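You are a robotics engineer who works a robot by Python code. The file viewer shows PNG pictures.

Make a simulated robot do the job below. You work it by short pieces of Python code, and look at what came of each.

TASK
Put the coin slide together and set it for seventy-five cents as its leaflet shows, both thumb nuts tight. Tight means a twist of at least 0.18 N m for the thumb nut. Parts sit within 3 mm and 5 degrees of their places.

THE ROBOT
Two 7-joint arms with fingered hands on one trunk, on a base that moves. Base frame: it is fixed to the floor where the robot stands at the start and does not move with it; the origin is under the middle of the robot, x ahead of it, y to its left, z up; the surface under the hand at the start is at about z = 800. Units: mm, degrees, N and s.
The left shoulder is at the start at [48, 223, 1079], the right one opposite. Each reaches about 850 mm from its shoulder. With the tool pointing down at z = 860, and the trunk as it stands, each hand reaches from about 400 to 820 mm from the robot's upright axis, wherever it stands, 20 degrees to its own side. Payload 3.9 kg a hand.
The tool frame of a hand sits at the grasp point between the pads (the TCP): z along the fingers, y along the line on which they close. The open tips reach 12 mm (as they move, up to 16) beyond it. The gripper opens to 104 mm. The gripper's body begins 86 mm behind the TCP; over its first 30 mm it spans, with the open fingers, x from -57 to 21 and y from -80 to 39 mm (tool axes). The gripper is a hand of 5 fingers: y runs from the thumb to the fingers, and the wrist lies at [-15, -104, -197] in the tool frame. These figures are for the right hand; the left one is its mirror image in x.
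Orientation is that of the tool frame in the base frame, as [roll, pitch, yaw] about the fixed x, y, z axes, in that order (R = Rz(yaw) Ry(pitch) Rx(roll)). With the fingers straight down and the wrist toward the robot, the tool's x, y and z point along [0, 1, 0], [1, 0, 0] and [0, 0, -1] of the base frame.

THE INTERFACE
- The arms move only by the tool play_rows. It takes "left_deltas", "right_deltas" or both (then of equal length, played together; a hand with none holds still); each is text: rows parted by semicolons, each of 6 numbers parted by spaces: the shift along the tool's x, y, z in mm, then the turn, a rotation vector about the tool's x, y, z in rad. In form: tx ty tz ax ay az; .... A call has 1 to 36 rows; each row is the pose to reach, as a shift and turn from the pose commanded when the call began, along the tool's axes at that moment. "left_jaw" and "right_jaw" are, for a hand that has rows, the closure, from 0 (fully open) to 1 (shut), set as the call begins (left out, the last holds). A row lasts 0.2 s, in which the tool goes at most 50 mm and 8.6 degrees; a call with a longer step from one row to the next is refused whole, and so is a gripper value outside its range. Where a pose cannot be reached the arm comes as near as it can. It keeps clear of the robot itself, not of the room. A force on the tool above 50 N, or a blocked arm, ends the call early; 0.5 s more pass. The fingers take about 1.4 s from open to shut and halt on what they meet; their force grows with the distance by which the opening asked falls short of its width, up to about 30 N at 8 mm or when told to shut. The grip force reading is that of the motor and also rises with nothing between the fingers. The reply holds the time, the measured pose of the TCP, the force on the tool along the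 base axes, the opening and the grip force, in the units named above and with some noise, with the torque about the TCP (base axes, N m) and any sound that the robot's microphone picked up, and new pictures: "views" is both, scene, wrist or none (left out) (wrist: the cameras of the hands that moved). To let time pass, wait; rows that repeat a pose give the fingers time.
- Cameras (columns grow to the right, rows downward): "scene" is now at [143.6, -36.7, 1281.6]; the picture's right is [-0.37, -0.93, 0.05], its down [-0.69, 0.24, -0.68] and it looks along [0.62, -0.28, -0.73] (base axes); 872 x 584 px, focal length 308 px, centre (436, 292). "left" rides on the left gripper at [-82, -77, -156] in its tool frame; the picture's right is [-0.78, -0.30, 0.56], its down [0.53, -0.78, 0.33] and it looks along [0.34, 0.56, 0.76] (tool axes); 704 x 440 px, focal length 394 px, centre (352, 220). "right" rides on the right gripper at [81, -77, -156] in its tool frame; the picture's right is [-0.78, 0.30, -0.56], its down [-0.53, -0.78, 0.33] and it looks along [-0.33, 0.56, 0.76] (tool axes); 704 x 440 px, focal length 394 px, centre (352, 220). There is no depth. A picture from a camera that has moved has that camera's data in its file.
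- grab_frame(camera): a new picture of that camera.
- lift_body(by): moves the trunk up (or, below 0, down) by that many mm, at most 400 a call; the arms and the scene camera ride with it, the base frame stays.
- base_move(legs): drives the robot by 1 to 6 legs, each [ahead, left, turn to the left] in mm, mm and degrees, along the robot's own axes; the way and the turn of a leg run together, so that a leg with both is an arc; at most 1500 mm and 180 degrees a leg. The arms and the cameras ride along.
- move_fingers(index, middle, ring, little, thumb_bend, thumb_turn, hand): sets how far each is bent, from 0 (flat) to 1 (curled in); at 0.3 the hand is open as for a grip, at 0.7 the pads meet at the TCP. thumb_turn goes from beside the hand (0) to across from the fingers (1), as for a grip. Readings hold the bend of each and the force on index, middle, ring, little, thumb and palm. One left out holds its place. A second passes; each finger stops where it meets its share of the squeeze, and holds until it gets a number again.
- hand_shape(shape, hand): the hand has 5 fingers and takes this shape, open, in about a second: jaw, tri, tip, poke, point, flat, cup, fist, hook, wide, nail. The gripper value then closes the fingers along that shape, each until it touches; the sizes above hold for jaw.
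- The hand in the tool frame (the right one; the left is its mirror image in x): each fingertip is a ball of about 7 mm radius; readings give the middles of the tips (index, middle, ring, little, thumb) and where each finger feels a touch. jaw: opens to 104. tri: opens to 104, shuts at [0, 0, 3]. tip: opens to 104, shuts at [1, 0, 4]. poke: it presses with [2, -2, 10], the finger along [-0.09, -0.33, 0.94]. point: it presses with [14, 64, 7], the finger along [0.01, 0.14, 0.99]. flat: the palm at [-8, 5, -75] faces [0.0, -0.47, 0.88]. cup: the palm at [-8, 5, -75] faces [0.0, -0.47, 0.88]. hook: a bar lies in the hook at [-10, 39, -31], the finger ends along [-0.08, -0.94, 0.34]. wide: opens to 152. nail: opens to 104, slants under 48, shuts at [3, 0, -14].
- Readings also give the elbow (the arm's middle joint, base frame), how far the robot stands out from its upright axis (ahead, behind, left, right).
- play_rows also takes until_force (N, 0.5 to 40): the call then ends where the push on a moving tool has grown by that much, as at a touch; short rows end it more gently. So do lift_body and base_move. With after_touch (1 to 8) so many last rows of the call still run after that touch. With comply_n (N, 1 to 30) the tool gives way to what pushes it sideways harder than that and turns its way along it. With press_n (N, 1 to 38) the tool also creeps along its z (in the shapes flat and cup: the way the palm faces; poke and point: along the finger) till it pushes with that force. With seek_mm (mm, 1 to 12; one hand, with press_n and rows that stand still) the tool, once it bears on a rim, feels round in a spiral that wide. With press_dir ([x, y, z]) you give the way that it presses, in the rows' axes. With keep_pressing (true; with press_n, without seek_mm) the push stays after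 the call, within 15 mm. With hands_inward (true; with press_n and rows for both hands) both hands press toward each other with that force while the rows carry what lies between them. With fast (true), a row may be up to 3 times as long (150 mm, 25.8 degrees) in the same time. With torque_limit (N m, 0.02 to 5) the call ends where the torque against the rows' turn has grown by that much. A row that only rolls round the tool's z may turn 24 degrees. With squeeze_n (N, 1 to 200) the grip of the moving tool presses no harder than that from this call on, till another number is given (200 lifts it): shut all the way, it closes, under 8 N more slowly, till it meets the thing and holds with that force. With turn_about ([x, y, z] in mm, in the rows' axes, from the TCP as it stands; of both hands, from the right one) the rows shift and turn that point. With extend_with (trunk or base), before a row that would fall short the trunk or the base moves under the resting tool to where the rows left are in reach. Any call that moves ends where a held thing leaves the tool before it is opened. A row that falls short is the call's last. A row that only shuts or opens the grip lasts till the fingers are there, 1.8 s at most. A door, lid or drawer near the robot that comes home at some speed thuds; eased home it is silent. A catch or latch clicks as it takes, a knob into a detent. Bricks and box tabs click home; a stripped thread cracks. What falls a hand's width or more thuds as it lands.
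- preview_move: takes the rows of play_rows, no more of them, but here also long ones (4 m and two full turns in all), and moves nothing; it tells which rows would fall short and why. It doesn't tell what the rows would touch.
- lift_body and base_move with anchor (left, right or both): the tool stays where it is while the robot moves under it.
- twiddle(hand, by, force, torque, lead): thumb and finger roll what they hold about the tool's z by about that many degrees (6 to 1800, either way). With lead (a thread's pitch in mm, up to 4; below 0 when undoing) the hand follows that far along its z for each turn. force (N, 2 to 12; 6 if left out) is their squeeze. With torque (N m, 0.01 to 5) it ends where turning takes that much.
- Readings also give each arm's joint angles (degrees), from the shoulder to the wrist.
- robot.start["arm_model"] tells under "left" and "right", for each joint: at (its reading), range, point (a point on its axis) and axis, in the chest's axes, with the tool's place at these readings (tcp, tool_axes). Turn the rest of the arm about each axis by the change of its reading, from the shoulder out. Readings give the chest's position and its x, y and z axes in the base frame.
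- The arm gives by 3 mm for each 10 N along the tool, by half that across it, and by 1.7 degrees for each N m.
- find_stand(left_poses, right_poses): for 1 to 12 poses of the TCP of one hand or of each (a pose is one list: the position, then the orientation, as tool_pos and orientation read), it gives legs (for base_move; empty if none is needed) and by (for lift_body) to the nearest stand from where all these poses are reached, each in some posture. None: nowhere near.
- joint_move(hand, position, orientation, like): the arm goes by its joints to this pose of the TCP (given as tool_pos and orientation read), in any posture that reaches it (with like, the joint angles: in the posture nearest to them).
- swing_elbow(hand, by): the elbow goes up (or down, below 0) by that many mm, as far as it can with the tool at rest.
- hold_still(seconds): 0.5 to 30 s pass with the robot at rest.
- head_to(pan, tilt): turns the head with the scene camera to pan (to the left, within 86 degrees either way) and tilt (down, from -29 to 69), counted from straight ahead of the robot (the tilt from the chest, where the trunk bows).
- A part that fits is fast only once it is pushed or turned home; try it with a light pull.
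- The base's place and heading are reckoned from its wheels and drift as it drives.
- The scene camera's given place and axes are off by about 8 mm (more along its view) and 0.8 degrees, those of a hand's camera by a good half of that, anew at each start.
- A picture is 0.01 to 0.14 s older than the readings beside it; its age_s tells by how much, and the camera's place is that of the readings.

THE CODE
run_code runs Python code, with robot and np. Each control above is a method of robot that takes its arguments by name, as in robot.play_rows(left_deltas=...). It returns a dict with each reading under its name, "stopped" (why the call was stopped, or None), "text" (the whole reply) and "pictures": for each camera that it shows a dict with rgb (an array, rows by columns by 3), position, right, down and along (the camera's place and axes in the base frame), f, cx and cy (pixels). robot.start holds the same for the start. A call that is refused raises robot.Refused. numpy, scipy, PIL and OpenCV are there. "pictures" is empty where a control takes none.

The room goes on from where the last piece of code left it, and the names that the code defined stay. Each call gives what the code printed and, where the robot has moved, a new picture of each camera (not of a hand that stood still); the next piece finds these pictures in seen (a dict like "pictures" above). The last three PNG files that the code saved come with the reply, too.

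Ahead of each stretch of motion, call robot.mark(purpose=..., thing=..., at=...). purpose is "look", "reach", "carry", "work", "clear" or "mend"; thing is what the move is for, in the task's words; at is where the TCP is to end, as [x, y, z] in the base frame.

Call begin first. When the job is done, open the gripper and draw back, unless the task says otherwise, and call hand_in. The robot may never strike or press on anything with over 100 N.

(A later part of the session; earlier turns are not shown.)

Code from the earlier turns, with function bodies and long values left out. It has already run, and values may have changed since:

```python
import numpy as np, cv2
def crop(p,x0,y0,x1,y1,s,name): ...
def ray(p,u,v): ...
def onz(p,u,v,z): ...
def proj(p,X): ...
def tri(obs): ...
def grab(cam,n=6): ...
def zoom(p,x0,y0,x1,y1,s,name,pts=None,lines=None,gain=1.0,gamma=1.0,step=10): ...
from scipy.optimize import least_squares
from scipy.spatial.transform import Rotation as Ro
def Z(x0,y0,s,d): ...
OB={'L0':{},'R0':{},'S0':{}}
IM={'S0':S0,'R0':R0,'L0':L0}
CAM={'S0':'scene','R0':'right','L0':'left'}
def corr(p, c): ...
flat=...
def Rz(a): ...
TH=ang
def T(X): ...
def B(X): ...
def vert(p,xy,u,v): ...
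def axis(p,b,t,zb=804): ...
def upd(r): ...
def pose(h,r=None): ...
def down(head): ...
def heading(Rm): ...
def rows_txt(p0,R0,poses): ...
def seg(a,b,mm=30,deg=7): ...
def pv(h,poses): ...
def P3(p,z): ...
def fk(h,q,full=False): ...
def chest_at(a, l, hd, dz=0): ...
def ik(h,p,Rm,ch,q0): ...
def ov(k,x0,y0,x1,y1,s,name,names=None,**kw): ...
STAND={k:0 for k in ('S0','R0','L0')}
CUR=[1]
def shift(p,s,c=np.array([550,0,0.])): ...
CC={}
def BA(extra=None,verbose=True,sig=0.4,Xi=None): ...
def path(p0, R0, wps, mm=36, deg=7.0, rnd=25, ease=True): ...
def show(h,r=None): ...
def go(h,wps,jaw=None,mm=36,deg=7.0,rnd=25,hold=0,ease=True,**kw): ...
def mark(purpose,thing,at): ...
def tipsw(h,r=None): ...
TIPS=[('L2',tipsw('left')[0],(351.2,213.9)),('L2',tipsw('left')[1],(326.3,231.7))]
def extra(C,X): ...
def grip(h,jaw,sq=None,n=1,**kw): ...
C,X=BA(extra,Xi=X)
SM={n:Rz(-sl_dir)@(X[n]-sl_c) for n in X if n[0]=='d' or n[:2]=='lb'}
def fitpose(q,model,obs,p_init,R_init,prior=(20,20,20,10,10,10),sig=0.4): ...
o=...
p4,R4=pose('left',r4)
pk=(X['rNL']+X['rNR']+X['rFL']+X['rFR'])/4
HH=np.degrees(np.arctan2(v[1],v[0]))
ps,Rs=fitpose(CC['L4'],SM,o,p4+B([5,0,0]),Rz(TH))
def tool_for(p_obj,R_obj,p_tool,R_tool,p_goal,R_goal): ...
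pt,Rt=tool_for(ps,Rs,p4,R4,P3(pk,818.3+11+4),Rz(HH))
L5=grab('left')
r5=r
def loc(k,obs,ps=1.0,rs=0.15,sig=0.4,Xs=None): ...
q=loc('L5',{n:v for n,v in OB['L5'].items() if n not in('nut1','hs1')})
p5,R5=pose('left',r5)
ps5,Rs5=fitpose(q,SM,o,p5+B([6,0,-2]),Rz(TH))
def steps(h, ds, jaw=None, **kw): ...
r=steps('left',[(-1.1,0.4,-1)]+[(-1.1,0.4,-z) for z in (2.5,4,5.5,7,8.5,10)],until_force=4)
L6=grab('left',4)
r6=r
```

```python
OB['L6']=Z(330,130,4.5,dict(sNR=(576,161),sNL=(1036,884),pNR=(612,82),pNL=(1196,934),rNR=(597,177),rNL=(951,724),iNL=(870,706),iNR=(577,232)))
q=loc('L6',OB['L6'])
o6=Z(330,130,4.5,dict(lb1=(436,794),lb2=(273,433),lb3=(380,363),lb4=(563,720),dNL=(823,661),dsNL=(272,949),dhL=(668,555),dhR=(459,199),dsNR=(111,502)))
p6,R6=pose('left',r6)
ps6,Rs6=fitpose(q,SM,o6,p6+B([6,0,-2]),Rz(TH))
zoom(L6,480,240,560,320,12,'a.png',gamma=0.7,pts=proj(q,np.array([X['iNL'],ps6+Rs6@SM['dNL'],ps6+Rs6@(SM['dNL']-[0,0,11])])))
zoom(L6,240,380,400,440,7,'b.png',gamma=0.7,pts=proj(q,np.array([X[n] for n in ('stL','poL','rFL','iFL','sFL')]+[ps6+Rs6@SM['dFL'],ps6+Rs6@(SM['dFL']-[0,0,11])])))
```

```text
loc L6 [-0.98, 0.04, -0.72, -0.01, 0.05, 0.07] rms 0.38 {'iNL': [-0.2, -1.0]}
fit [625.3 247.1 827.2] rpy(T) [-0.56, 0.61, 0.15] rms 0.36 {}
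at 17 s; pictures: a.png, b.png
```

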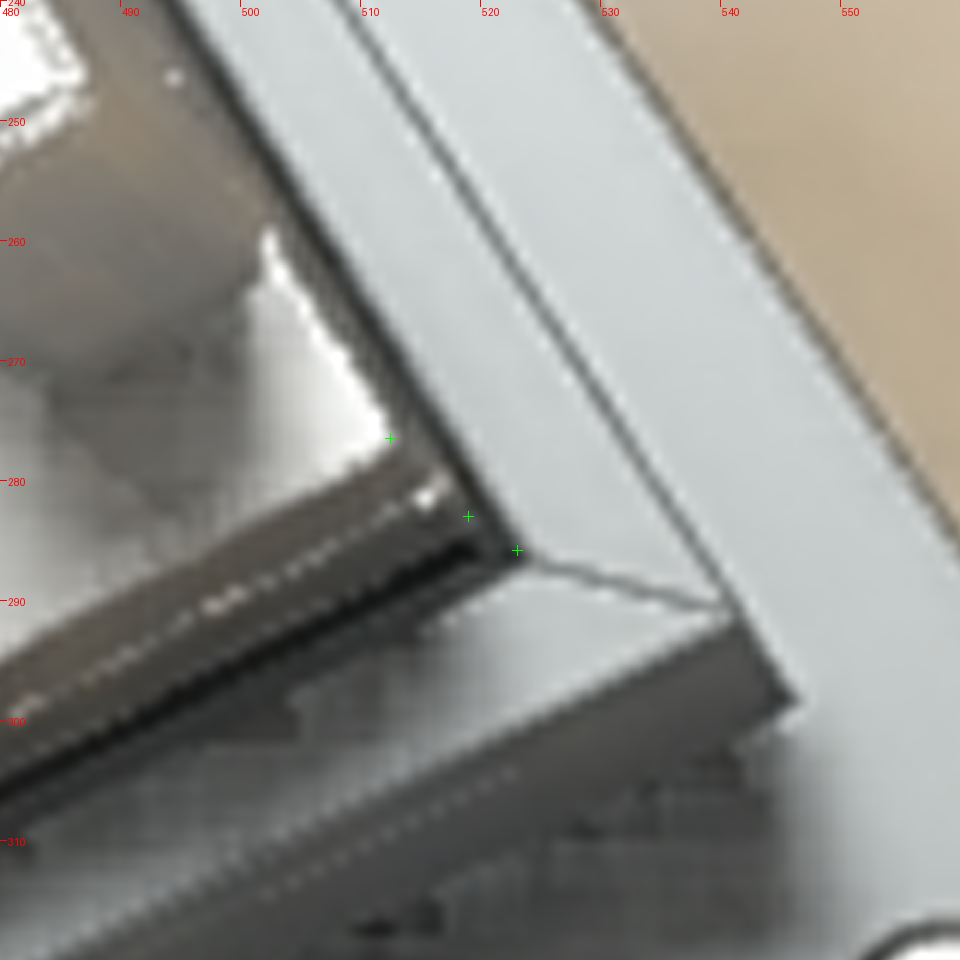

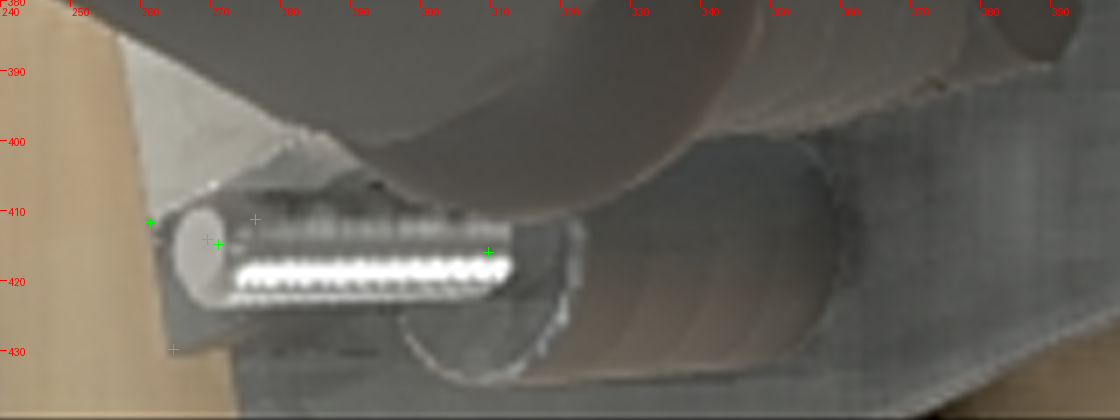

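```python
def release(h,jaw,wps,wait=1,**kw):
    p0,R0_=pose(h);ps=[(p0,R0_)]*wait+path(p0,R0_,wps,**kw)
    r=upd(robot.play_rows(**{h+'_deltas':rows_txt(p0,R0_,ps),h+'_jaw':float(jaw)}));show(h);return r
p0,R0_=pose('left')
e=B([605,235,900])
mark('clear','slide',e)
r=release('left',0.33,[(P3(p0,875),R0_),(e,down(TH-75))],wait=2,mm=25,rnd=20)
L7=grab('left',4);IM['L7']=L7;CAM['L7']='left';r7=r
zoom(L7,330,170,630,440,4.5,'a.png',gamma=1.0)
```

```text
t 20.2 stopped None | T [604.8 234.8 899.9] head -74.91 rp [-180.0, 0.2] F [-1.4 -0.3  0.2] Tq [0.0, -0.01, 0.02] w 69.7 gf 0.0
   ff [0.0, 0.0, 0.1, 0.1, 0.0, 0.0] bend [0.44, 0.43, 0.95, 0.96, 0.43, 0.99] tips [[-8.6, 40.9, 3.9], [9.4, 42.2, 3.9], [25.2, -6.8, -55.3], [37.1, -9.0, -62.0], [0.6, -42.5, 3.2]] q [89.2, 48.7, -74.6, 88.5, 106.8, -69.3, -38.8]
    ["left joints allow a turn about the tool's z of: [130.0, -220.0]"]
at 20 s; pictures: scene, left, a.png
```

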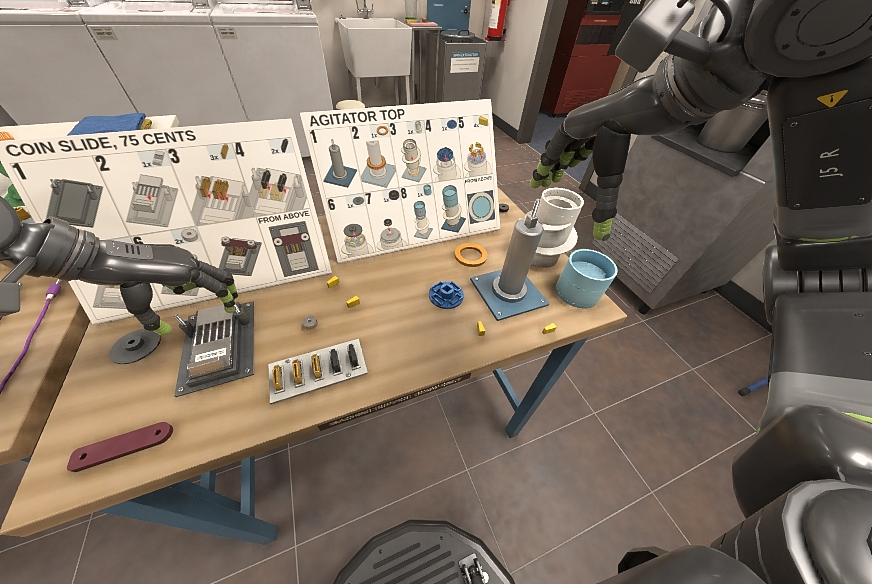

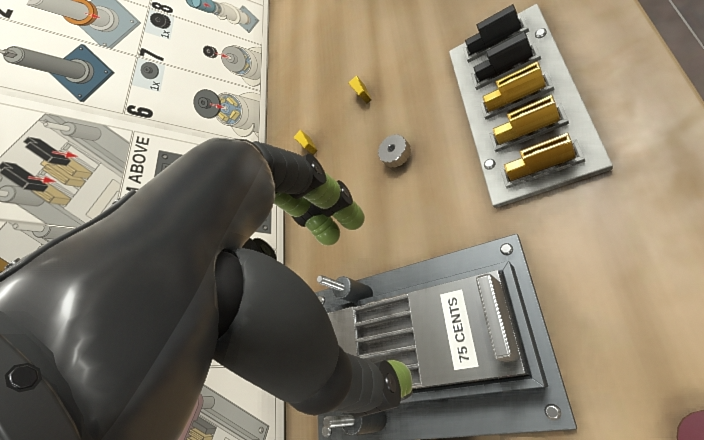

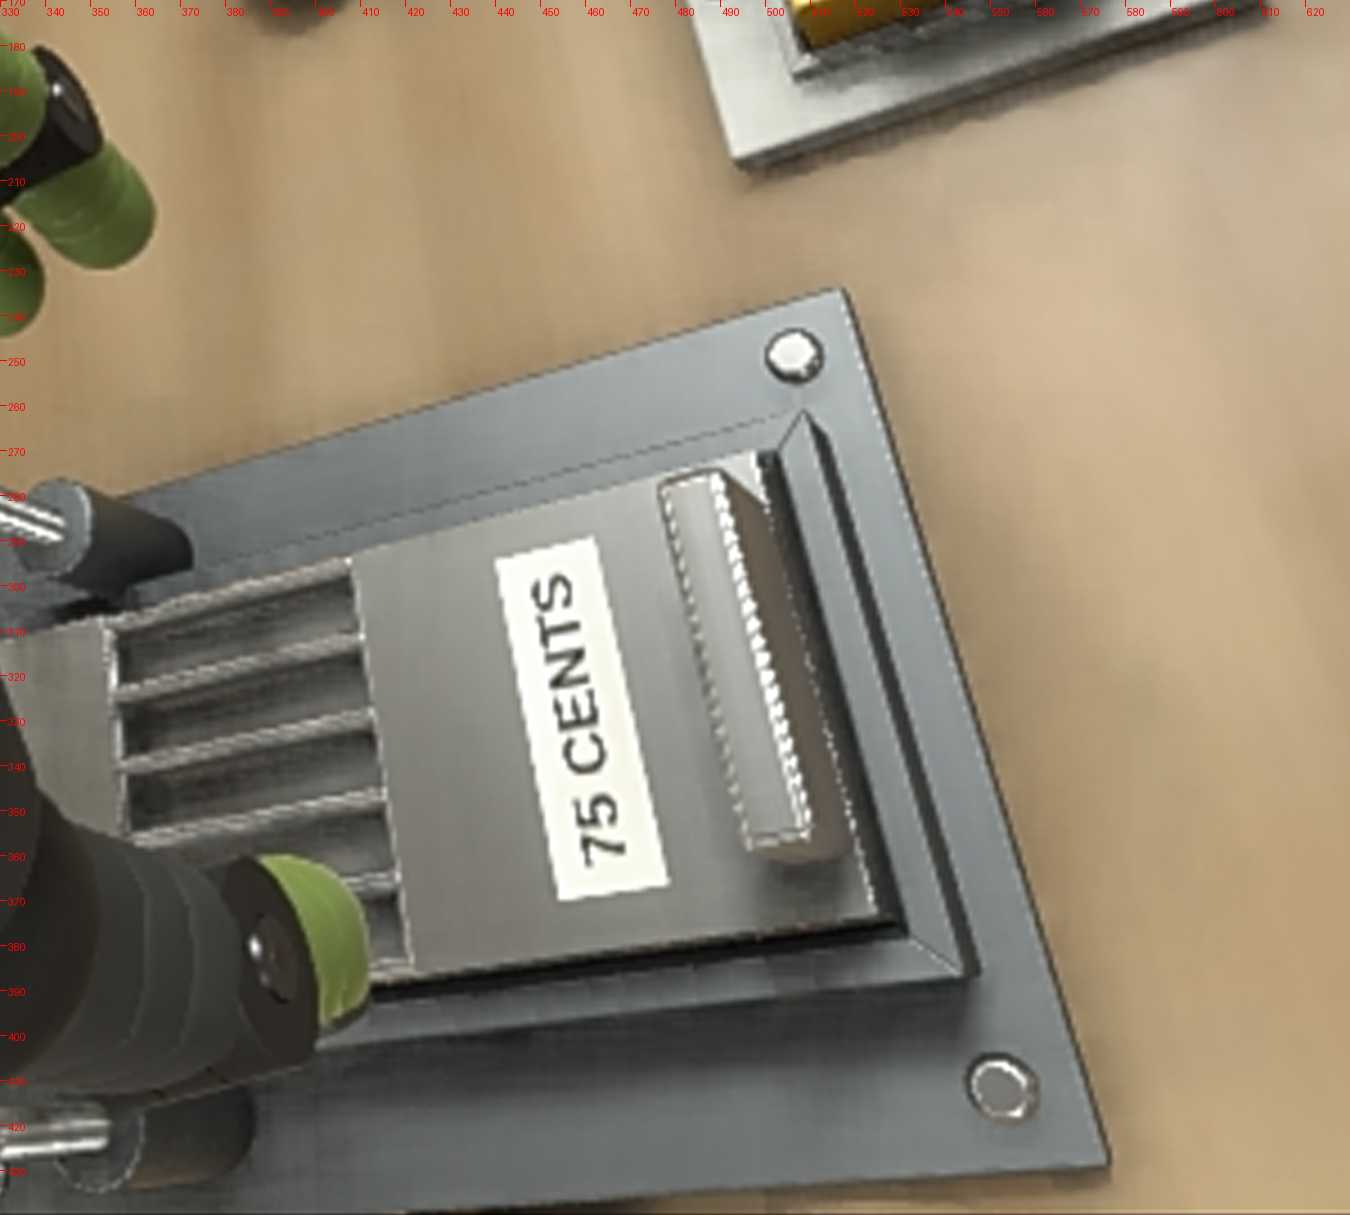

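```python
OB['L7']=Z(330,170,4.5,dict(sNR=(793,354),sNL=(1000,1085),pNR=(843,287),pNL=(1109,1163),rNR=(805,408),rNL=(964,976),iNL=(907,935),iNR=(777,451),hFL=(733,158)))
zoom(L7,440,0,620,215,5.5,'a.png',gamma=0.9)
zoom(L7,305,265,435,440,7,'b.png',gamma=0.8)
zoom(L7,365,125,425,180,12,'c.png',gamma=0.9)
```

```text
at 20 s; pictures: a.png, b.png, c.png
```

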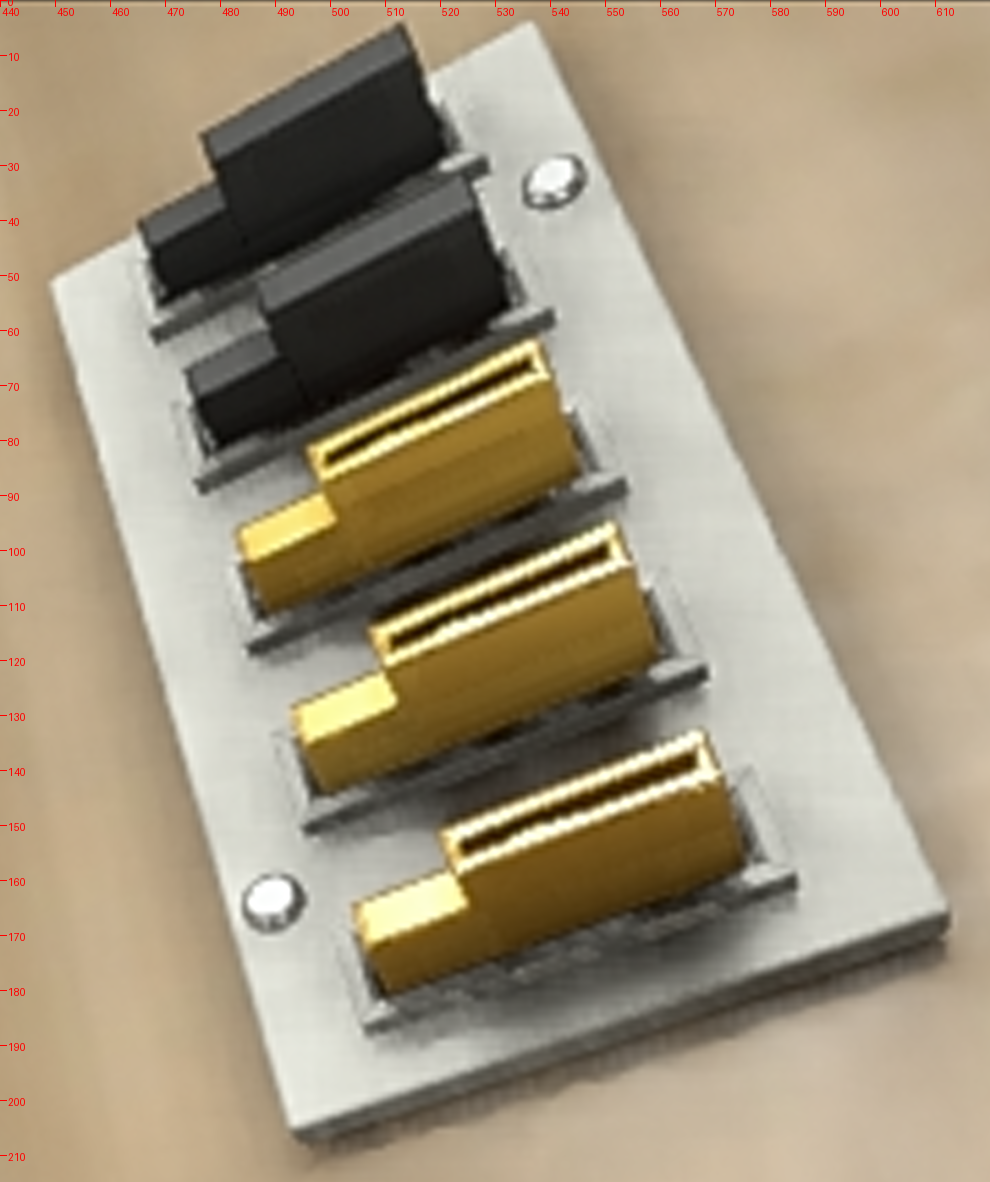

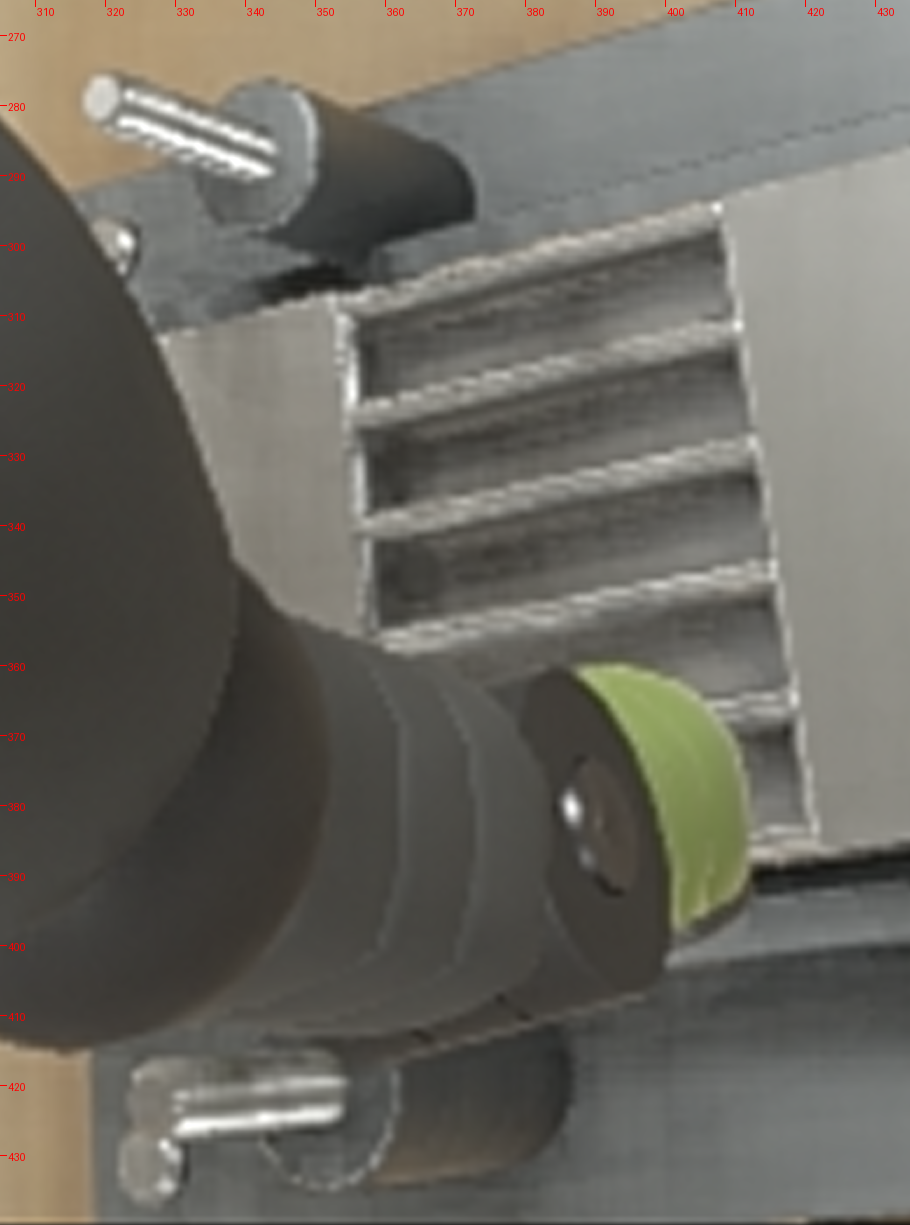

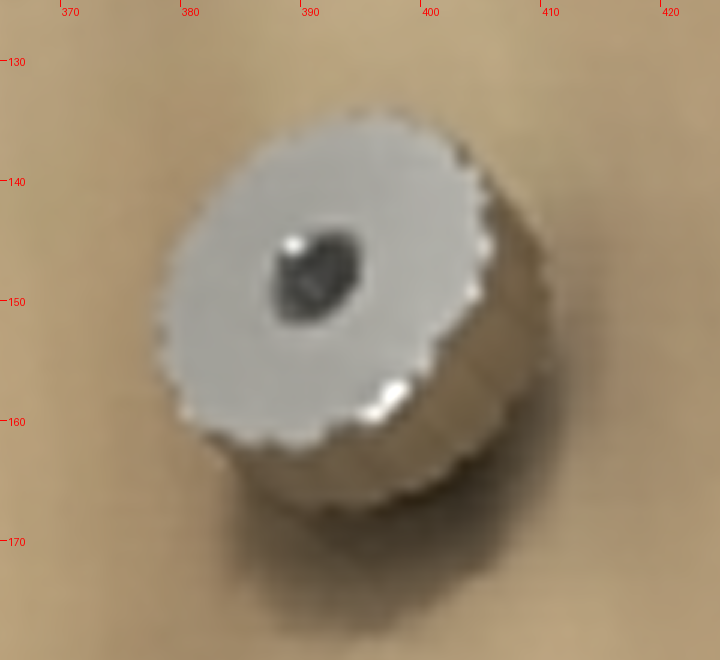

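```python
OB['L7'].update(Z(440,0,5.5,dict(hFR=(49,284),hNR=(533,19),hNL=(948,910),hFL=(291,1128),hs1=(271,900),hs2=(552,180),
 b1FR=(441,831),b1FL=(455,872),b1NR=(703,730),b1NL=(721,772),t1FR=(352,905),t1FL=(364,946),
 b2FR=(369,627),b2FL=(382,664),b2NR=(615,522),b2NL=(631,560),t2FR=(289,708),t2FL=(300,745),
 b3FR=(307,448),b3FL=(318,481),b3NR=(537,338),b3NL=(551,372),t3FR=(235,531),t3FL=(245,563),
 b4FR=(255,285),b4FL=(265,313),b4NR=(468,176),b4NL=(478,205),t4FR=(184,372),t4FL=(193,399),
 b5FR=(199,135),b5FL=(208,160),b5NR=(402,22),b5NL=(412,48),t5FR=(136,222),t5FL=(144,247))))
OB['L4'].update(Z(320,0,5.5,dict(t4FR=(490,261),t4FL=(508,283),t5FR=(412,158),t5FL=(430,178))))
flat[9]+=['t4FR','t4FL','t5FR','t5FL']
OB['L7'].update(Z(305,265,7,dict(stR=(100,97),poR=(257,156),stL=(154,1089),poL=(331,1108),sFL=(150,1163))))
OB['L7'].update(Z(365,125,12,dict(nut1=(318,279))))
OB['L5'].pop('nut1');OB['L5'].pop('hs1')
OB['L5'].update(Z(240,380,7,dict(stL=(292,238),poL=(563,247),rFL=(242,343))))
OB['L6'].update(Z(240,380,7,dict(stL=(201,253),poL=(489,258),rFL=(171,355))))
OB['L0'].pop('iFR');OB['R0'].pop('iFR');OB['L0'].pop('iFL');OB['L4'].pop('iFL');OB['L0'].pop('iNL')
C,X=BA(extra,Xi=X);print(extra(C,X))
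for n in X:
    if n[0] in 'srpnhibt': print(n,T(X[n]),end='; ')
print()
o7=Z(330,170,4.5,dict(lb1=(561,902),lb2=(494,561),lb3=(594,537),lb4=(669,882),dNL=(876,917),dNR=(756,452),dhL=(781,841),dhR=(687,476)))
o7.update(Z(305,265,7,dict(dsNL=(822,862),dsNR=(717,198),dsFR=(334,293))))
ps7,Rs7=fitpose(CC['L7'],SM,o7,B([625.5,247,825]),Rz(TH),prior=(20,20,20,.3,.3,10))
for u,v in [(738,326),(755,449),(775,573),(795,703),(356,415),(362,527),(372,645)]:
    print(Rs7.T@(onz(CC['L7'],305+u/7,265+v/7,ps7[2])-ps7))
```

```text
scene [-3.94, 2.31, 3.31, -0.21, -0.31, -0.12]
right [-0.66, -2.06, 5.38, 0.03, -0.12, 0.34]
left [-4.3, 2.45, -0.58, 0.3, 0.1, -0.16]
{0: [-2.1, -0.69, -0.02]}
L0 rms 0.28 [0.14, 0.08, -0.45, -0.03, 0.04, -0.02] {'b1NL': [1.3, 0.3]}
R0 rms 0.25 [-0.15, -0.12, 0.13, 0.01, -0.0, 0.07] {}
S0 rms 0.28 [-0.11, -0.09, 0.13, 0.04, -0.04, -0.02] {}
S1 rms 0.28 [0.1, 0.1, -0.12, -0.04, 0.03, 0.01] {}
R1 rms 0.35 [0.14, 0.1, -0.11, -0.01, 0.0, -0.05] {}
L1 rms 0.46 [0.02, -0.02, -0.29, -0.05, 0.01, -0.06] {}
L2 rms 0.17 [-0.38, -0.08, 0.18, 0.04, -0.07, 0.04] {}
L4 rms 0.3 [0.34, -0.11, 0.21, 0.0, 0.01, -0.09] {}
L5 rms 0.19 [0.52, -0.01, 1.39, 0.03, 0.08, 0.04] {}
L6 rms 0.23 [-0.26, -0.15, -0.46, 0.02, -0.03, 0.03] {}
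L7 rms 0.38 [-0.51, 0.62, 0.05, -0.03, -0.05, 0.03] {'stL': [-0.1, 1.7], 'poL': [-0.3, -1.6]}
[-0.2 -0.2  0.7 -0.5]
b1FL [523.7 155.1 827.9]; b1FR [523.7 148.8 827.9]; b1NL [496.  155.2 827.9]; b1NR [496.1 149.2 827.9]; b2FL [523.6 125.  827.9]; b2FR [523.7 118.6 827.9]; b2NL [496.1 125.1 827.9]; b2NR [496.2 118.9 827.9]; b3FL [523.7  95.1 827.9]; b3FR [523.8  88.9 827.9]; b3NL [496.1  95.4 827.9]; b3NR [496.2  89.1 827.9]; b4FL [523.4  65.4 827.9]; b4FR [523.5  59.2 827.9]; b4NL [496.3  65.6 827.9]; b4NR [496.3  59.5 827.9]; b5FL [523.6  35.5 827.9]; b5FR [523.8  29.4 827.9]; b5NL [496.2  35.5 827.9]; b5NR [496.3  29.6 827.9]; brL [485.9 396.6 809.5]; brR [487.3 312.4 809.5]; hFL [551.4 167.9 805.7]; hFR [551.7  16.7 805.7]; hNL [480.1 167.8 805.7]; hNR [480.2  16.8 805.7]; hs1 [545.7 137.2 807.6]; hs2 [486.   47.6 807.6]; iNL [554.  277.1 818.7]; iNR [554.1 217.2 818.7]; nut1 [614.1  93.5 814. ]; pFL [709.1 302.8 803.2]; pFR [708.8 191.8 803.2]; pNL [542.  302.5 803.2]; pNR [542.1 191.3 803.2]; poL [659.4 289.9 834.1]; poR [659.7 205.2 834.1]; rFL [701.5 282.  818.1]; rFR [701.8 212.5 818.1]; rNL [549.2 281.8 818.1]; rNR [549.2 212.1 818.1]; rbNR [549.6 212.3 804.8]; sFL [700.5 294.3 805.8]; sFR [700.7 200.3 805.8]; sNL [550.7 293.9 805.8]; sNR [550.7 200.1 805.8]; stL [659.5 289.1 859.2]; stR [659.8 205.  859.2]; t1FL [535.6 155.2 819.2]; t1FR [535.7 148.8 819.2]; t2FL [535.8 125.4 819.2]; t2FR [535.9 118.8 819.2]; t3FL [535.8  95.4 819.2]; t3FR [535.7  89.  819.2]; t4FL [535.3  65.2 819.2]; t4FR [535.4  59.6 819.2]; t5FL [535.5  35.  819.2]; t5FR [535.7  29.3 819.2]; 
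fit [625.  247.  826.9] rpy(T) [-0.07, -0.04, -0.09] rms 0.67 {'dsNL': [-1.2, -2.2]}
[-11.4 -16.1  -0. ]
[-11.3  -5.1   0. ]
[-11.5   5.6   0. ]
[-11.5  16.3   0. ]
[ 30.2 -16.   -0. ]
[30.6 -5.4 -0. ]
[30.6  5.5 -0. ]
at 20 s; pictures: none, as the robot has not moved
```

```python
ps7,Rs7=fitpose(CC['L7'],SM,{k:v for k,v in o7.items() if k!='dsNL'},B([625.5,247,825]),Rz(TH),prior=(20,20,20,.3,.3,10))
SL=(ps7,Rs7)
def blk(i): return sum(X['b%d%s'%(i,c)] for c in('NL','NR','FL','FR'))/4
def tilt(Rm,ax=0,ay=0): return Rm@Ro.from_rotvec(np.radians([ax,ay,0])).as_matrix()
b=blk(1);print(T(b))
mark('reach','brass insert 1',P3(b,830))
r=upd(robot.hand_shape(shape='tip',hand='left'));show('left')
RI=tilt(down(TH),-4)
print('thumb/index heights',(RI@np.array([0,-20,3.]))[2],(RI@np.array([0,20,4.]))[2])
r=go('left',[(P3(b,885),RI),(P3(b,848),RI)],jaw=0.62,mm=32,rnd=30)
L8=grab('left',4);IM['L8']=L8;CAM['L8']='left';r8=r
q=corr(L8,C['left'])
zoom(L8,280,170,540,420,5,'a.png',pts=np.r_[proj(q,np.array(list(X.values()))),proj(q,tipsw('left'))],gamma=0.8)
```

```text
fit [625.1 246.8 826.9] rpy(T) [-0.03, -0.14, -0.25] rms 0.4 {}
[509.9 152.1 827.9]
t 21.1 stopped None | T [604.6 234.9 899.4] head -74.91 rp [-180.0, 0.2] F [-0.1  0.7 -1.1] Tq [-0.02, -0.01, 0.01] w 90.3 gf 0.0
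   ff [0.0, 0.1, 0.0, 0.1, 0.1, 0.1] bend [0.32, 0.92, 0.95, 0.96, 0.35, 0.98] tips [[-1.4, 58.0, 2.6], [9.5, -3.5, -46.3], [25.2, -6.8, -55.3], [37.1, -9.0, -62.0], [-0.4, -58.9, 1.1]] q [89.1, 48.7, -74.6, 88.5, 106.8, -69.3, -38.8]
thumb/index heights -4.387821625661979 -2.595126726156791
t 24.7 stopped None | T [509.4 152.1 846.1] head 0.09 rp [175.9, 0.0] F [-0.1 -0.2  0. ] Tq [0.01, -0.04, 0.02] w 38.7 gf 0.0
   ff [0.0, 0.0, 0.0, 0.0, 0.0, 0.1] bend [0.54, 0.93, 0.95, 0.96, 0.55, 1.0] tips [[-0.3, 27.6, 3.8], [8.9, -3.8, -46.8], [25.2, -6.8, -55.3], [35.9, -8.5, -60.9], [-0.4, -27.7, 2.8]] q [85.4, 39.2, -87.1, 131.0, 38.5, -92.8, 89.4]
    ["left joints allow a turn about the tool's z of: [250.0, -80.0]"]
at 25 s; pictures: scene, left, a.png
```

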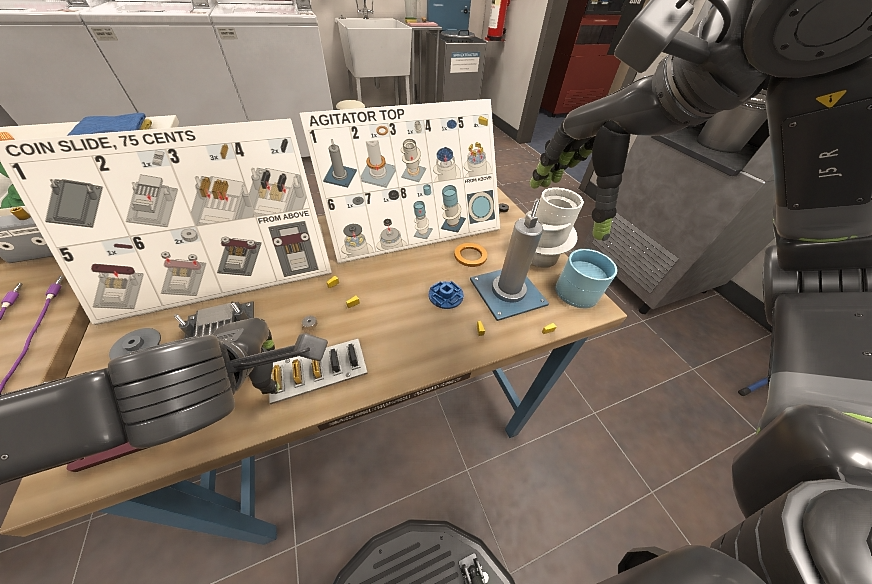

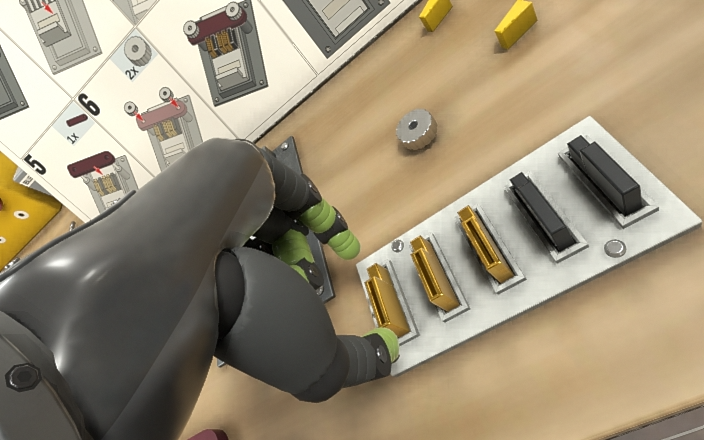

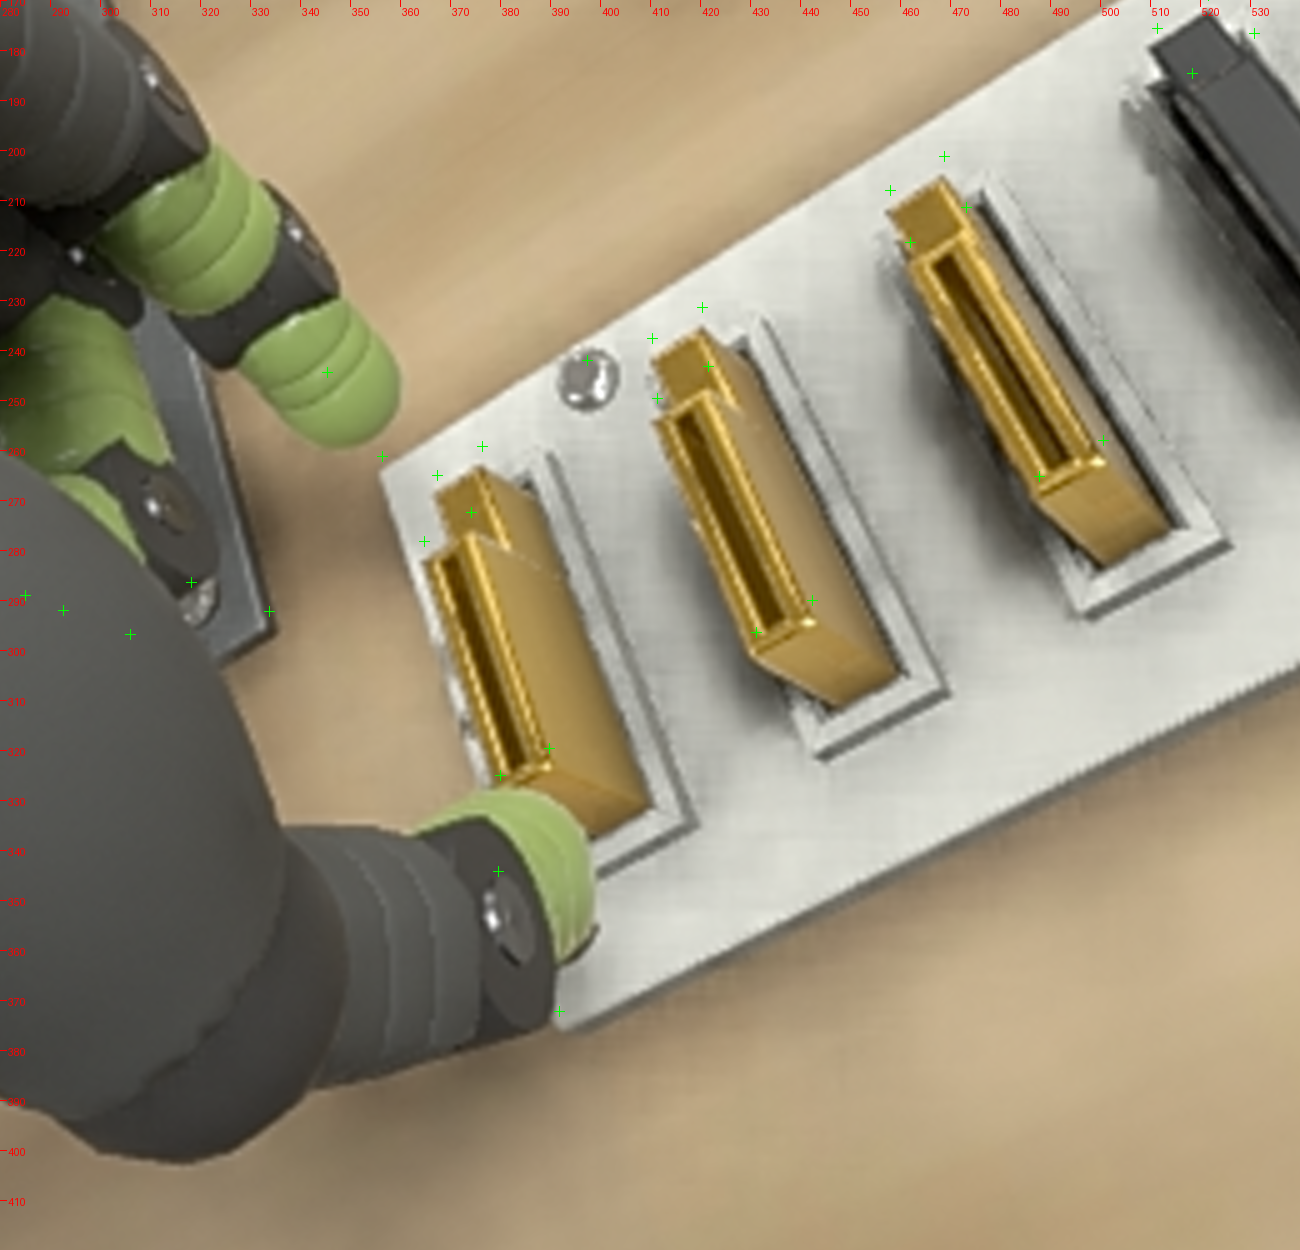

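```python
OB['L8']=Z(280,170,5,dict(hFL=(379,469),hs1=(587,379),pNR=(271,629),b1FL=(423,561),b1FR=(472,534),b1NR=(550,764),t1FL=(434,494),t1FR=(480,465),
 b2FL=(653,419),b2FR=(708,391),b2NL=(753,654),b2NR=(814,620),t2FL=(650,358),t2FR=(703,327),b3FL=(908,262),b3FR=(966,229),b3NL=(1037,496),b3NR=(1104,459),t3FL=(886,210),t3FR=(942,176),hNL=(553,1026)))
TIPS.append(('L8',tipsw('left')[0],(347.4,246.8)))
zoom(L8,490,105,704,275,6,'a.png',gamma=0.7)
zoom(L8,385,100,445,160,10,'b.png')
```

```text
at 25 s; pictures: a.png, b.png
```

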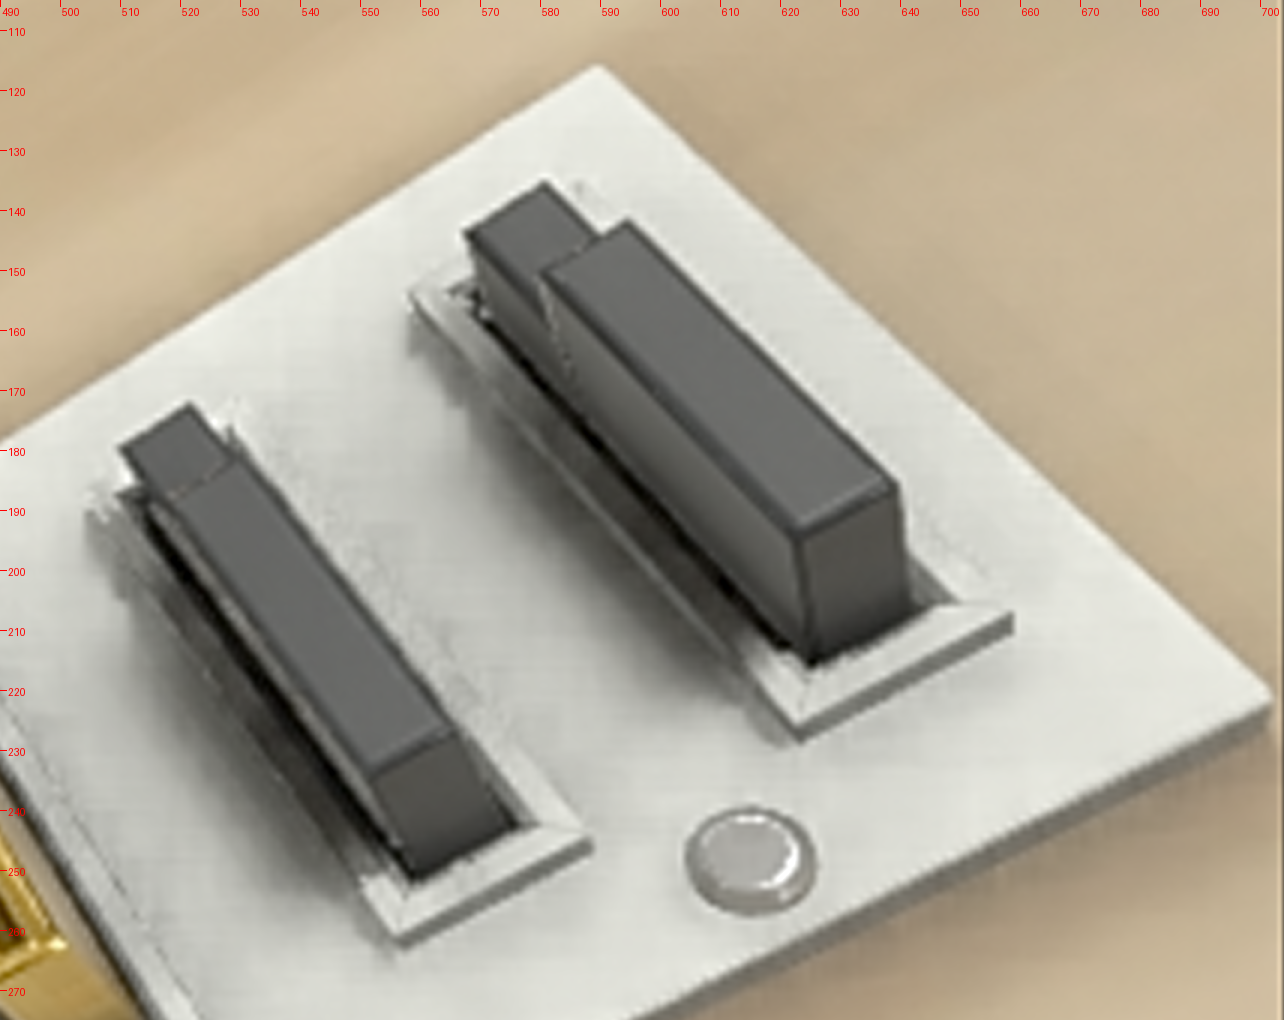

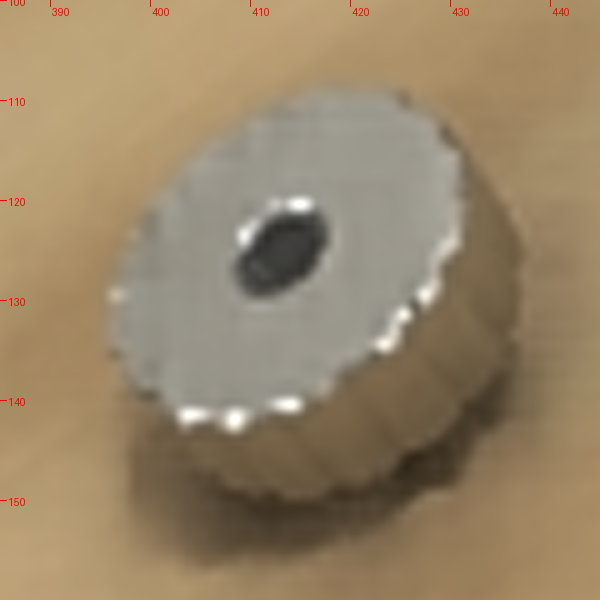

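```python
OB['L8'].update(Z(490,105,6,dict(hFR=(598,64),hNR=(1272,698),hs2=(749,850),t5FL=(463,231),t5FR=(546,181),b5FL=(540,270),b5FR=(629,219),b5NL=(798,533),b5NR=(898,482),t4FL=(119,447),t4FR=(191,402),b4NL=(369,773),b4NR=(455,727))))
OB['L8'].update(Z(385,100,10,dict(nut1=(282,252))))
import inspect
_BA=BA
NS=np.array([.3,.3,.3,.07,.07,.07])
def BA(extra=None,verbose=True,sig=0.4,Xi=None,ns_=(.7,.7,.7,.08,.08,.08)):
    names=sorted({k for o in OB.values() for k in o});zi={}
    for gi,g in enumerate(flat):
        for n in g: zi[n]=gi
    nz=len(flat)
    names=[n for n in names if n in zi or sum(n in o for o in OB.values())>1]
    for n in names:
        if n not in zi: zi[n]=nz;nz+=1
    X0=[];z0=np.full(nz,815.)
    for n in names:
        if Xi and n in Xi: X0.append(Xi[n][:2]);z0[zi[n]]=Xi[n][2]
        else:
            k=[k for k in OB if n in OB[k]][0]; X0.append(onz(IM[k],*OB[k][n],815)[:2])
    ks=list(OB);stands=sorted({STAND.get(k,CUR[0]) for k in ks}-{CUR[0]})
    n1=18+6*len(ks);n2=n1+3*len(stands)
    x0=np.r_[np.zeros(n2),np.ravel(X0),z0];cams=['scene','right','left']
    def unpack(x):
        C={c:x[6*i:6*i+6] for i,c in enumerate(cams)}
        N={k:x[18+6*i:24+6*i] for i,k in enumerate(ks)}
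        SS={s:x[n1+3*i:n1+3*i+3] for i,s in enumerate(stands)}
        xy=x[n2:n2+2*len(names)].reshape(-1,2);z=x[n2+2*len(names):]
        return C,N,SS,{n:np.r_[xy[i],z[zi[n]]] for i,n in enumerate(names)},z
    cache={}
    def cam(k,c,s):
        key=(k,c.tobytes(),None if s is None else s.tobytes())
        if key not in cache:
            q=corr(IM[k],c)
            cache[key]=q if s is None else shift(q,s)
        return cache[key]
    def f(x,det=False):
        C,N,SS,X,z=unpack(x);r=[];D={}
        for k,o in OB.items():
            q=cam(k,C[CAM[k]]+N[k],SS.get(STAND.get(k,CUR[0])));ns=[n for n in o if n in X]
            e=(proj(q,np.array([X[n] for n in ns]))-np.array([o[n] for n in ns]))
            r.append(e.ravel()/sig);D[k]=dict(zip(ns,e));r.append(N[k]/np.array(ns_))
            if det: CC[k]=q
        r.append(C['scene']/[5,5,8,.6,.6,.6]);r.append(C['right']/[3,3,4,.35,.35,.35]);r.append(C['left']/[3,3,4,.35,.35,.35])
        for s in SS: r.append(SS[s]/[8,8,1])
        r.append((z-815)/1000)
        if extra: r.append(np.atleast_1d(extra(C,X)))
        return D if det else np.concatenate(r)
    s=least_squares(f,x0,loss='soft_l1',f_scale=2,max_nfev=20)
    C,N,SS,X,z=unpack(s.x);D=f(s.x,True)
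    if verbose:
        for c in C: print(c,np.round(C[c],2).tolist())
        print({s:np.round(v,2).tolist() for s,v in SS.items()})
        for k in D:
            e=np.array(list(D[k].values()));print(k,'rms',round(float(np.sqrt((e**2).mean())),2),np.round(N[k],2).tolist(),T(CC[k]['position']-corr(IM[k],C[CAM[k]])['position']),{n:np.round(v,1).tolist() for n,v in D[k].items() if np.abs(v).max()>1.2})
    return C,X
C,X=BA(extra,Xi=X);print(extra(C,X))
for n in X:
    if n[0] in 'srpnhibt': print(n,T(X[n]),end='; ')
```

```text
scene [-3.76, 1.91, 2.44, -0.18, -0.3, -0.17]
right [0.09, -1.11, 4.65, 0.16, -0.11, 0.36]
left [-4.36, 2.08, -1.41, 0.32, 0.07, -0.21]
{0: [-2.47, -0.37, 0.01]}
L0 rms 0.27 [0.31, 0.35, -0.98, -0.04, -0.01, -0.02] [-2.7 -2.1  0.5] {'b1NL': [1.3, 0.2]}
R0 rms 0.26 [-0.32, -0.2, 0.3, -0.0, 0.01, 0.06] [-1.9 -1.1 -0.3] {}
S0 rms 0.28 [-0.28, -0.23, 0.21, 0.02, -0.02, -0.01] [-1.8 -1.1 -0. ] {}
S1 rms 0.28 [0.35, 0.33, -0.63, -0.02, 0.02, 0.01] [-0.7 -0.1  0.3] {}
R1 rms 0.32 [0.4, 0.11, -0.35, 0.01, -0.02, -0.04] [-0.2 -0.3  0.4] {}
L1 rms 0.45 [-0.13, 0.11, -0.95, -0.07, -0.02, -0.06] [-0.6 -0.2  0.8] {}
L2 rms 0.16 [-0.59, -0.0, 0.51, 0.02, -0.02, 0.01] [ 0.5  0.6 -0.1] {}
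L4 rms 0.32 [0.65, 0.08, 0.38, -0.01, -0.03, -0.09] [-0.3  0.1 -0.7] {}
L5 rms 0.15 [0.83, 0.14, 1.66, 0.02, 0.04, 0.06] [-0.  -0.6 -1.8] {}
L6 rms 0.22 [-0.25, -0.05, -0.39, 0.0, -0.0, 0.04] [0.  0.1 0.4] {}
L7 rms 0.41 [-0.65, 1.12, 0.16, -0.01, -0.0, -0.0] [ 1.   0.9 -0.1] {'stL': [-0.1, 1.7], 'poL': [-0.3, -1.7]}
L8 rms 0.29 [-0.06, -1.24, -0.17, 0.08, 0.03, 0.04] [ 0.8 -0.7  0.6] {}
[ 0.1  0.7  1.1  0.2 -1.5 -1.4]
b1FL [523.3 155.2 828.3]; b1FR [523.3 148.8 828.3]; b1NL [495.7 155.1 828.3]; b1NR [495.8 149.  828.3]; b2FL [523.4 125.  828.3]; b2FR [523.3 118.6 828.3]; b2NL [495.9 125.1 828.3]; b2NR [495.9 118.7 828.3]; b3FL [523.5  95.  828.3]; b3FR [523.5  88.8 828.3]; b3NL [495.9  95.2 828.3]; b3NR [495.9  88.8 828.3]; b4FL [523.2  65.2 828.3]; b4FR [523.3  59.  828.3]; b4NL [496.   65.2 828.3]; b4NR [496.   59.  828.3]; b5FL [523.5  35.4 828.3]; b5FR [523.5  29.  828.3]; b5NL [496.1  35.1 828.3]; b5NR [495.9  28.9 828.3]; brL [485.1 396.7 810.2]; brR [486.7 312.5 810.2]; hFL [551.2 167.9 806.3]; hFR [551.5  16.6 806.3]; hNL [479.9 167.8 806.3]; hNR [480.1  16.6 806.3]; hs1 [545.4 137.2 808.1]; hs2 [485.8  47.2 808.1]; iNL [553.6 277.2 819.3]; iNR [553.7 217.3 819.3]; nut1 [614.   93.5 814.6]; pFL [709.1 303.5 803.6]; pFR [708.9 192.1 803.6]; pNL [541.6 302.6 803.6]; pNR [541.8 191.2 803.6]; poL [658.9 290.1 834.8]; poR [659.4 205.5 834.8]; rFL [701.  282.2 818.7]; rFR [701.7 212.9 818.7]; rNL [548.8 282.  818.7]; rNR [548.9 212.2 818.7]; rbNR [549.3 212.4 805.3]; sFL [700.1 294.6 806.4]; sFR [700.6 200.6 806.4]; sNL [550.3 294.  806.4]; sNR [550.3 200.2 806.4]; stL [659.  289.3 859.8]; stR [659.5 205.2 859.8]; t1FL [535.3 155.3 819.8]; t1FR [535.4 148.8 819.8]; t2FL [535.5 125.4 819.8]; t2FR [535.5 118.7 819.8]; t3FL [535.5  95.4 819.8]; t3FR [535.5  88.9 819.8];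 t4FL [535.2  65.4 819.8]; t4FR [535.3  59.1 819.8]; t5FL [535.4  35.5 819.8]; t5FR [535.5  29.  819.8];
at 25 s; pictures: none, as the robot has not moved
```

```python
RD={'L8':r8}
def camM(p): return np.stack([p['right'],p['down'],p['along']],1)
def true_tool(k):
    h=CAM[k];p,Rm=pose(h,RD[k]);c=corr(IM[k],C[h]);q=CC[k]
    Rd=camM(q)@camM(c).T
    return q['position']+Rd@(p-c['position']),Rd@Rm
def rel(h,k,goal_p,goal_R):
    # target for go() (which counts from the reading) from the pose that the camera gives
    pt,Rt=true_tool(k);p,Rm=pose(h)
    return goal_p-pt+p,goal_R@Rt.T@Rm
pt,Rt=true_tool('L8');print(T(pt),Ro.from_matrix(Rt).as_euler('xyz',degrees=True))
b=blk(1);gp=P3(b+B([-0.2,0.4,0]),b[2]+1.5)
print(T(gp))
r=go('left',[rel('left','L8',gp,RI)],mm=8)
r=grip('left',1.0,8)
L9=grab('left',4);IM['L9']=L9;CAM['L9']='left';RD['L9']=r
zoom(L9,290,200,470,380,7,'a.png',gamma=0.8)
```

```text
[510.5 151.3 846.8] [175.9   0.   65.6]
[509.3 152.4 829.8]
t 25.9 stopped None | T [508.2 152.2 830.1] head 0.09 rp [175.9, 0.0] F [ 1.  -0.2 -0.5] Tq [0.01, 0.02, 0.03] w 38.7 gf 0.1
   ff [0.0, 0.0, 0.1, 0.0, 0.0, 0.0] bend [0.54, 0.93, 0.95, 0.96, 0.55, 1.0] tips [[-0.3, 27.6, 3.8], [8.9, -3.8, -46.8], [25.2, -6.8, -55.3], [35.9, -8.5, -60.9], [-0.4, -27.7, 2.8]] q [83.4, 39.7, -88.4, 130.7, 35.7, -91.6, 89.6]
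    ["left joints allow a turn about the tool's z of: [250.0, -80.0]"]
t 27.3 stopped None | T [508.2 152.  830.3] head -0.01 rp [175.9, 0.0] F [ 0.1 -0.  -0.1] Tq [-0.04, -0.05, -0.01] w 25.5 gf 8.1
   ff [8.1, 0.1, 0.0, 0.0, 7.0, 0.1] bend [0.6, 0.96, 0.98, 0.99, 0.61, 1.0] tips [[0.0, 18.9, 3.5], [9.2, -4.0, -51.8], [25.2, -7.0, -58.9], [35.9, -8.6, -66.1], [0.5, -19.4, 3.0]] q [83.4, 39.7, -88.4, 130.8, 35.7, -91.6, 89.6]
    ['left_mean force: [0.16, -0.39, 0.52]', 'left_touch: [[-0.8, 15.0, 5.1], -, -, -, [0.4, -13.4, 2.5]]', 'right_mean force: [0.17, 0.25, -0.07]', "left joints allow a turn about the tool's z of: [250.0, -80.0]"]
at 27 s; pictures: scene, left, a.png
```

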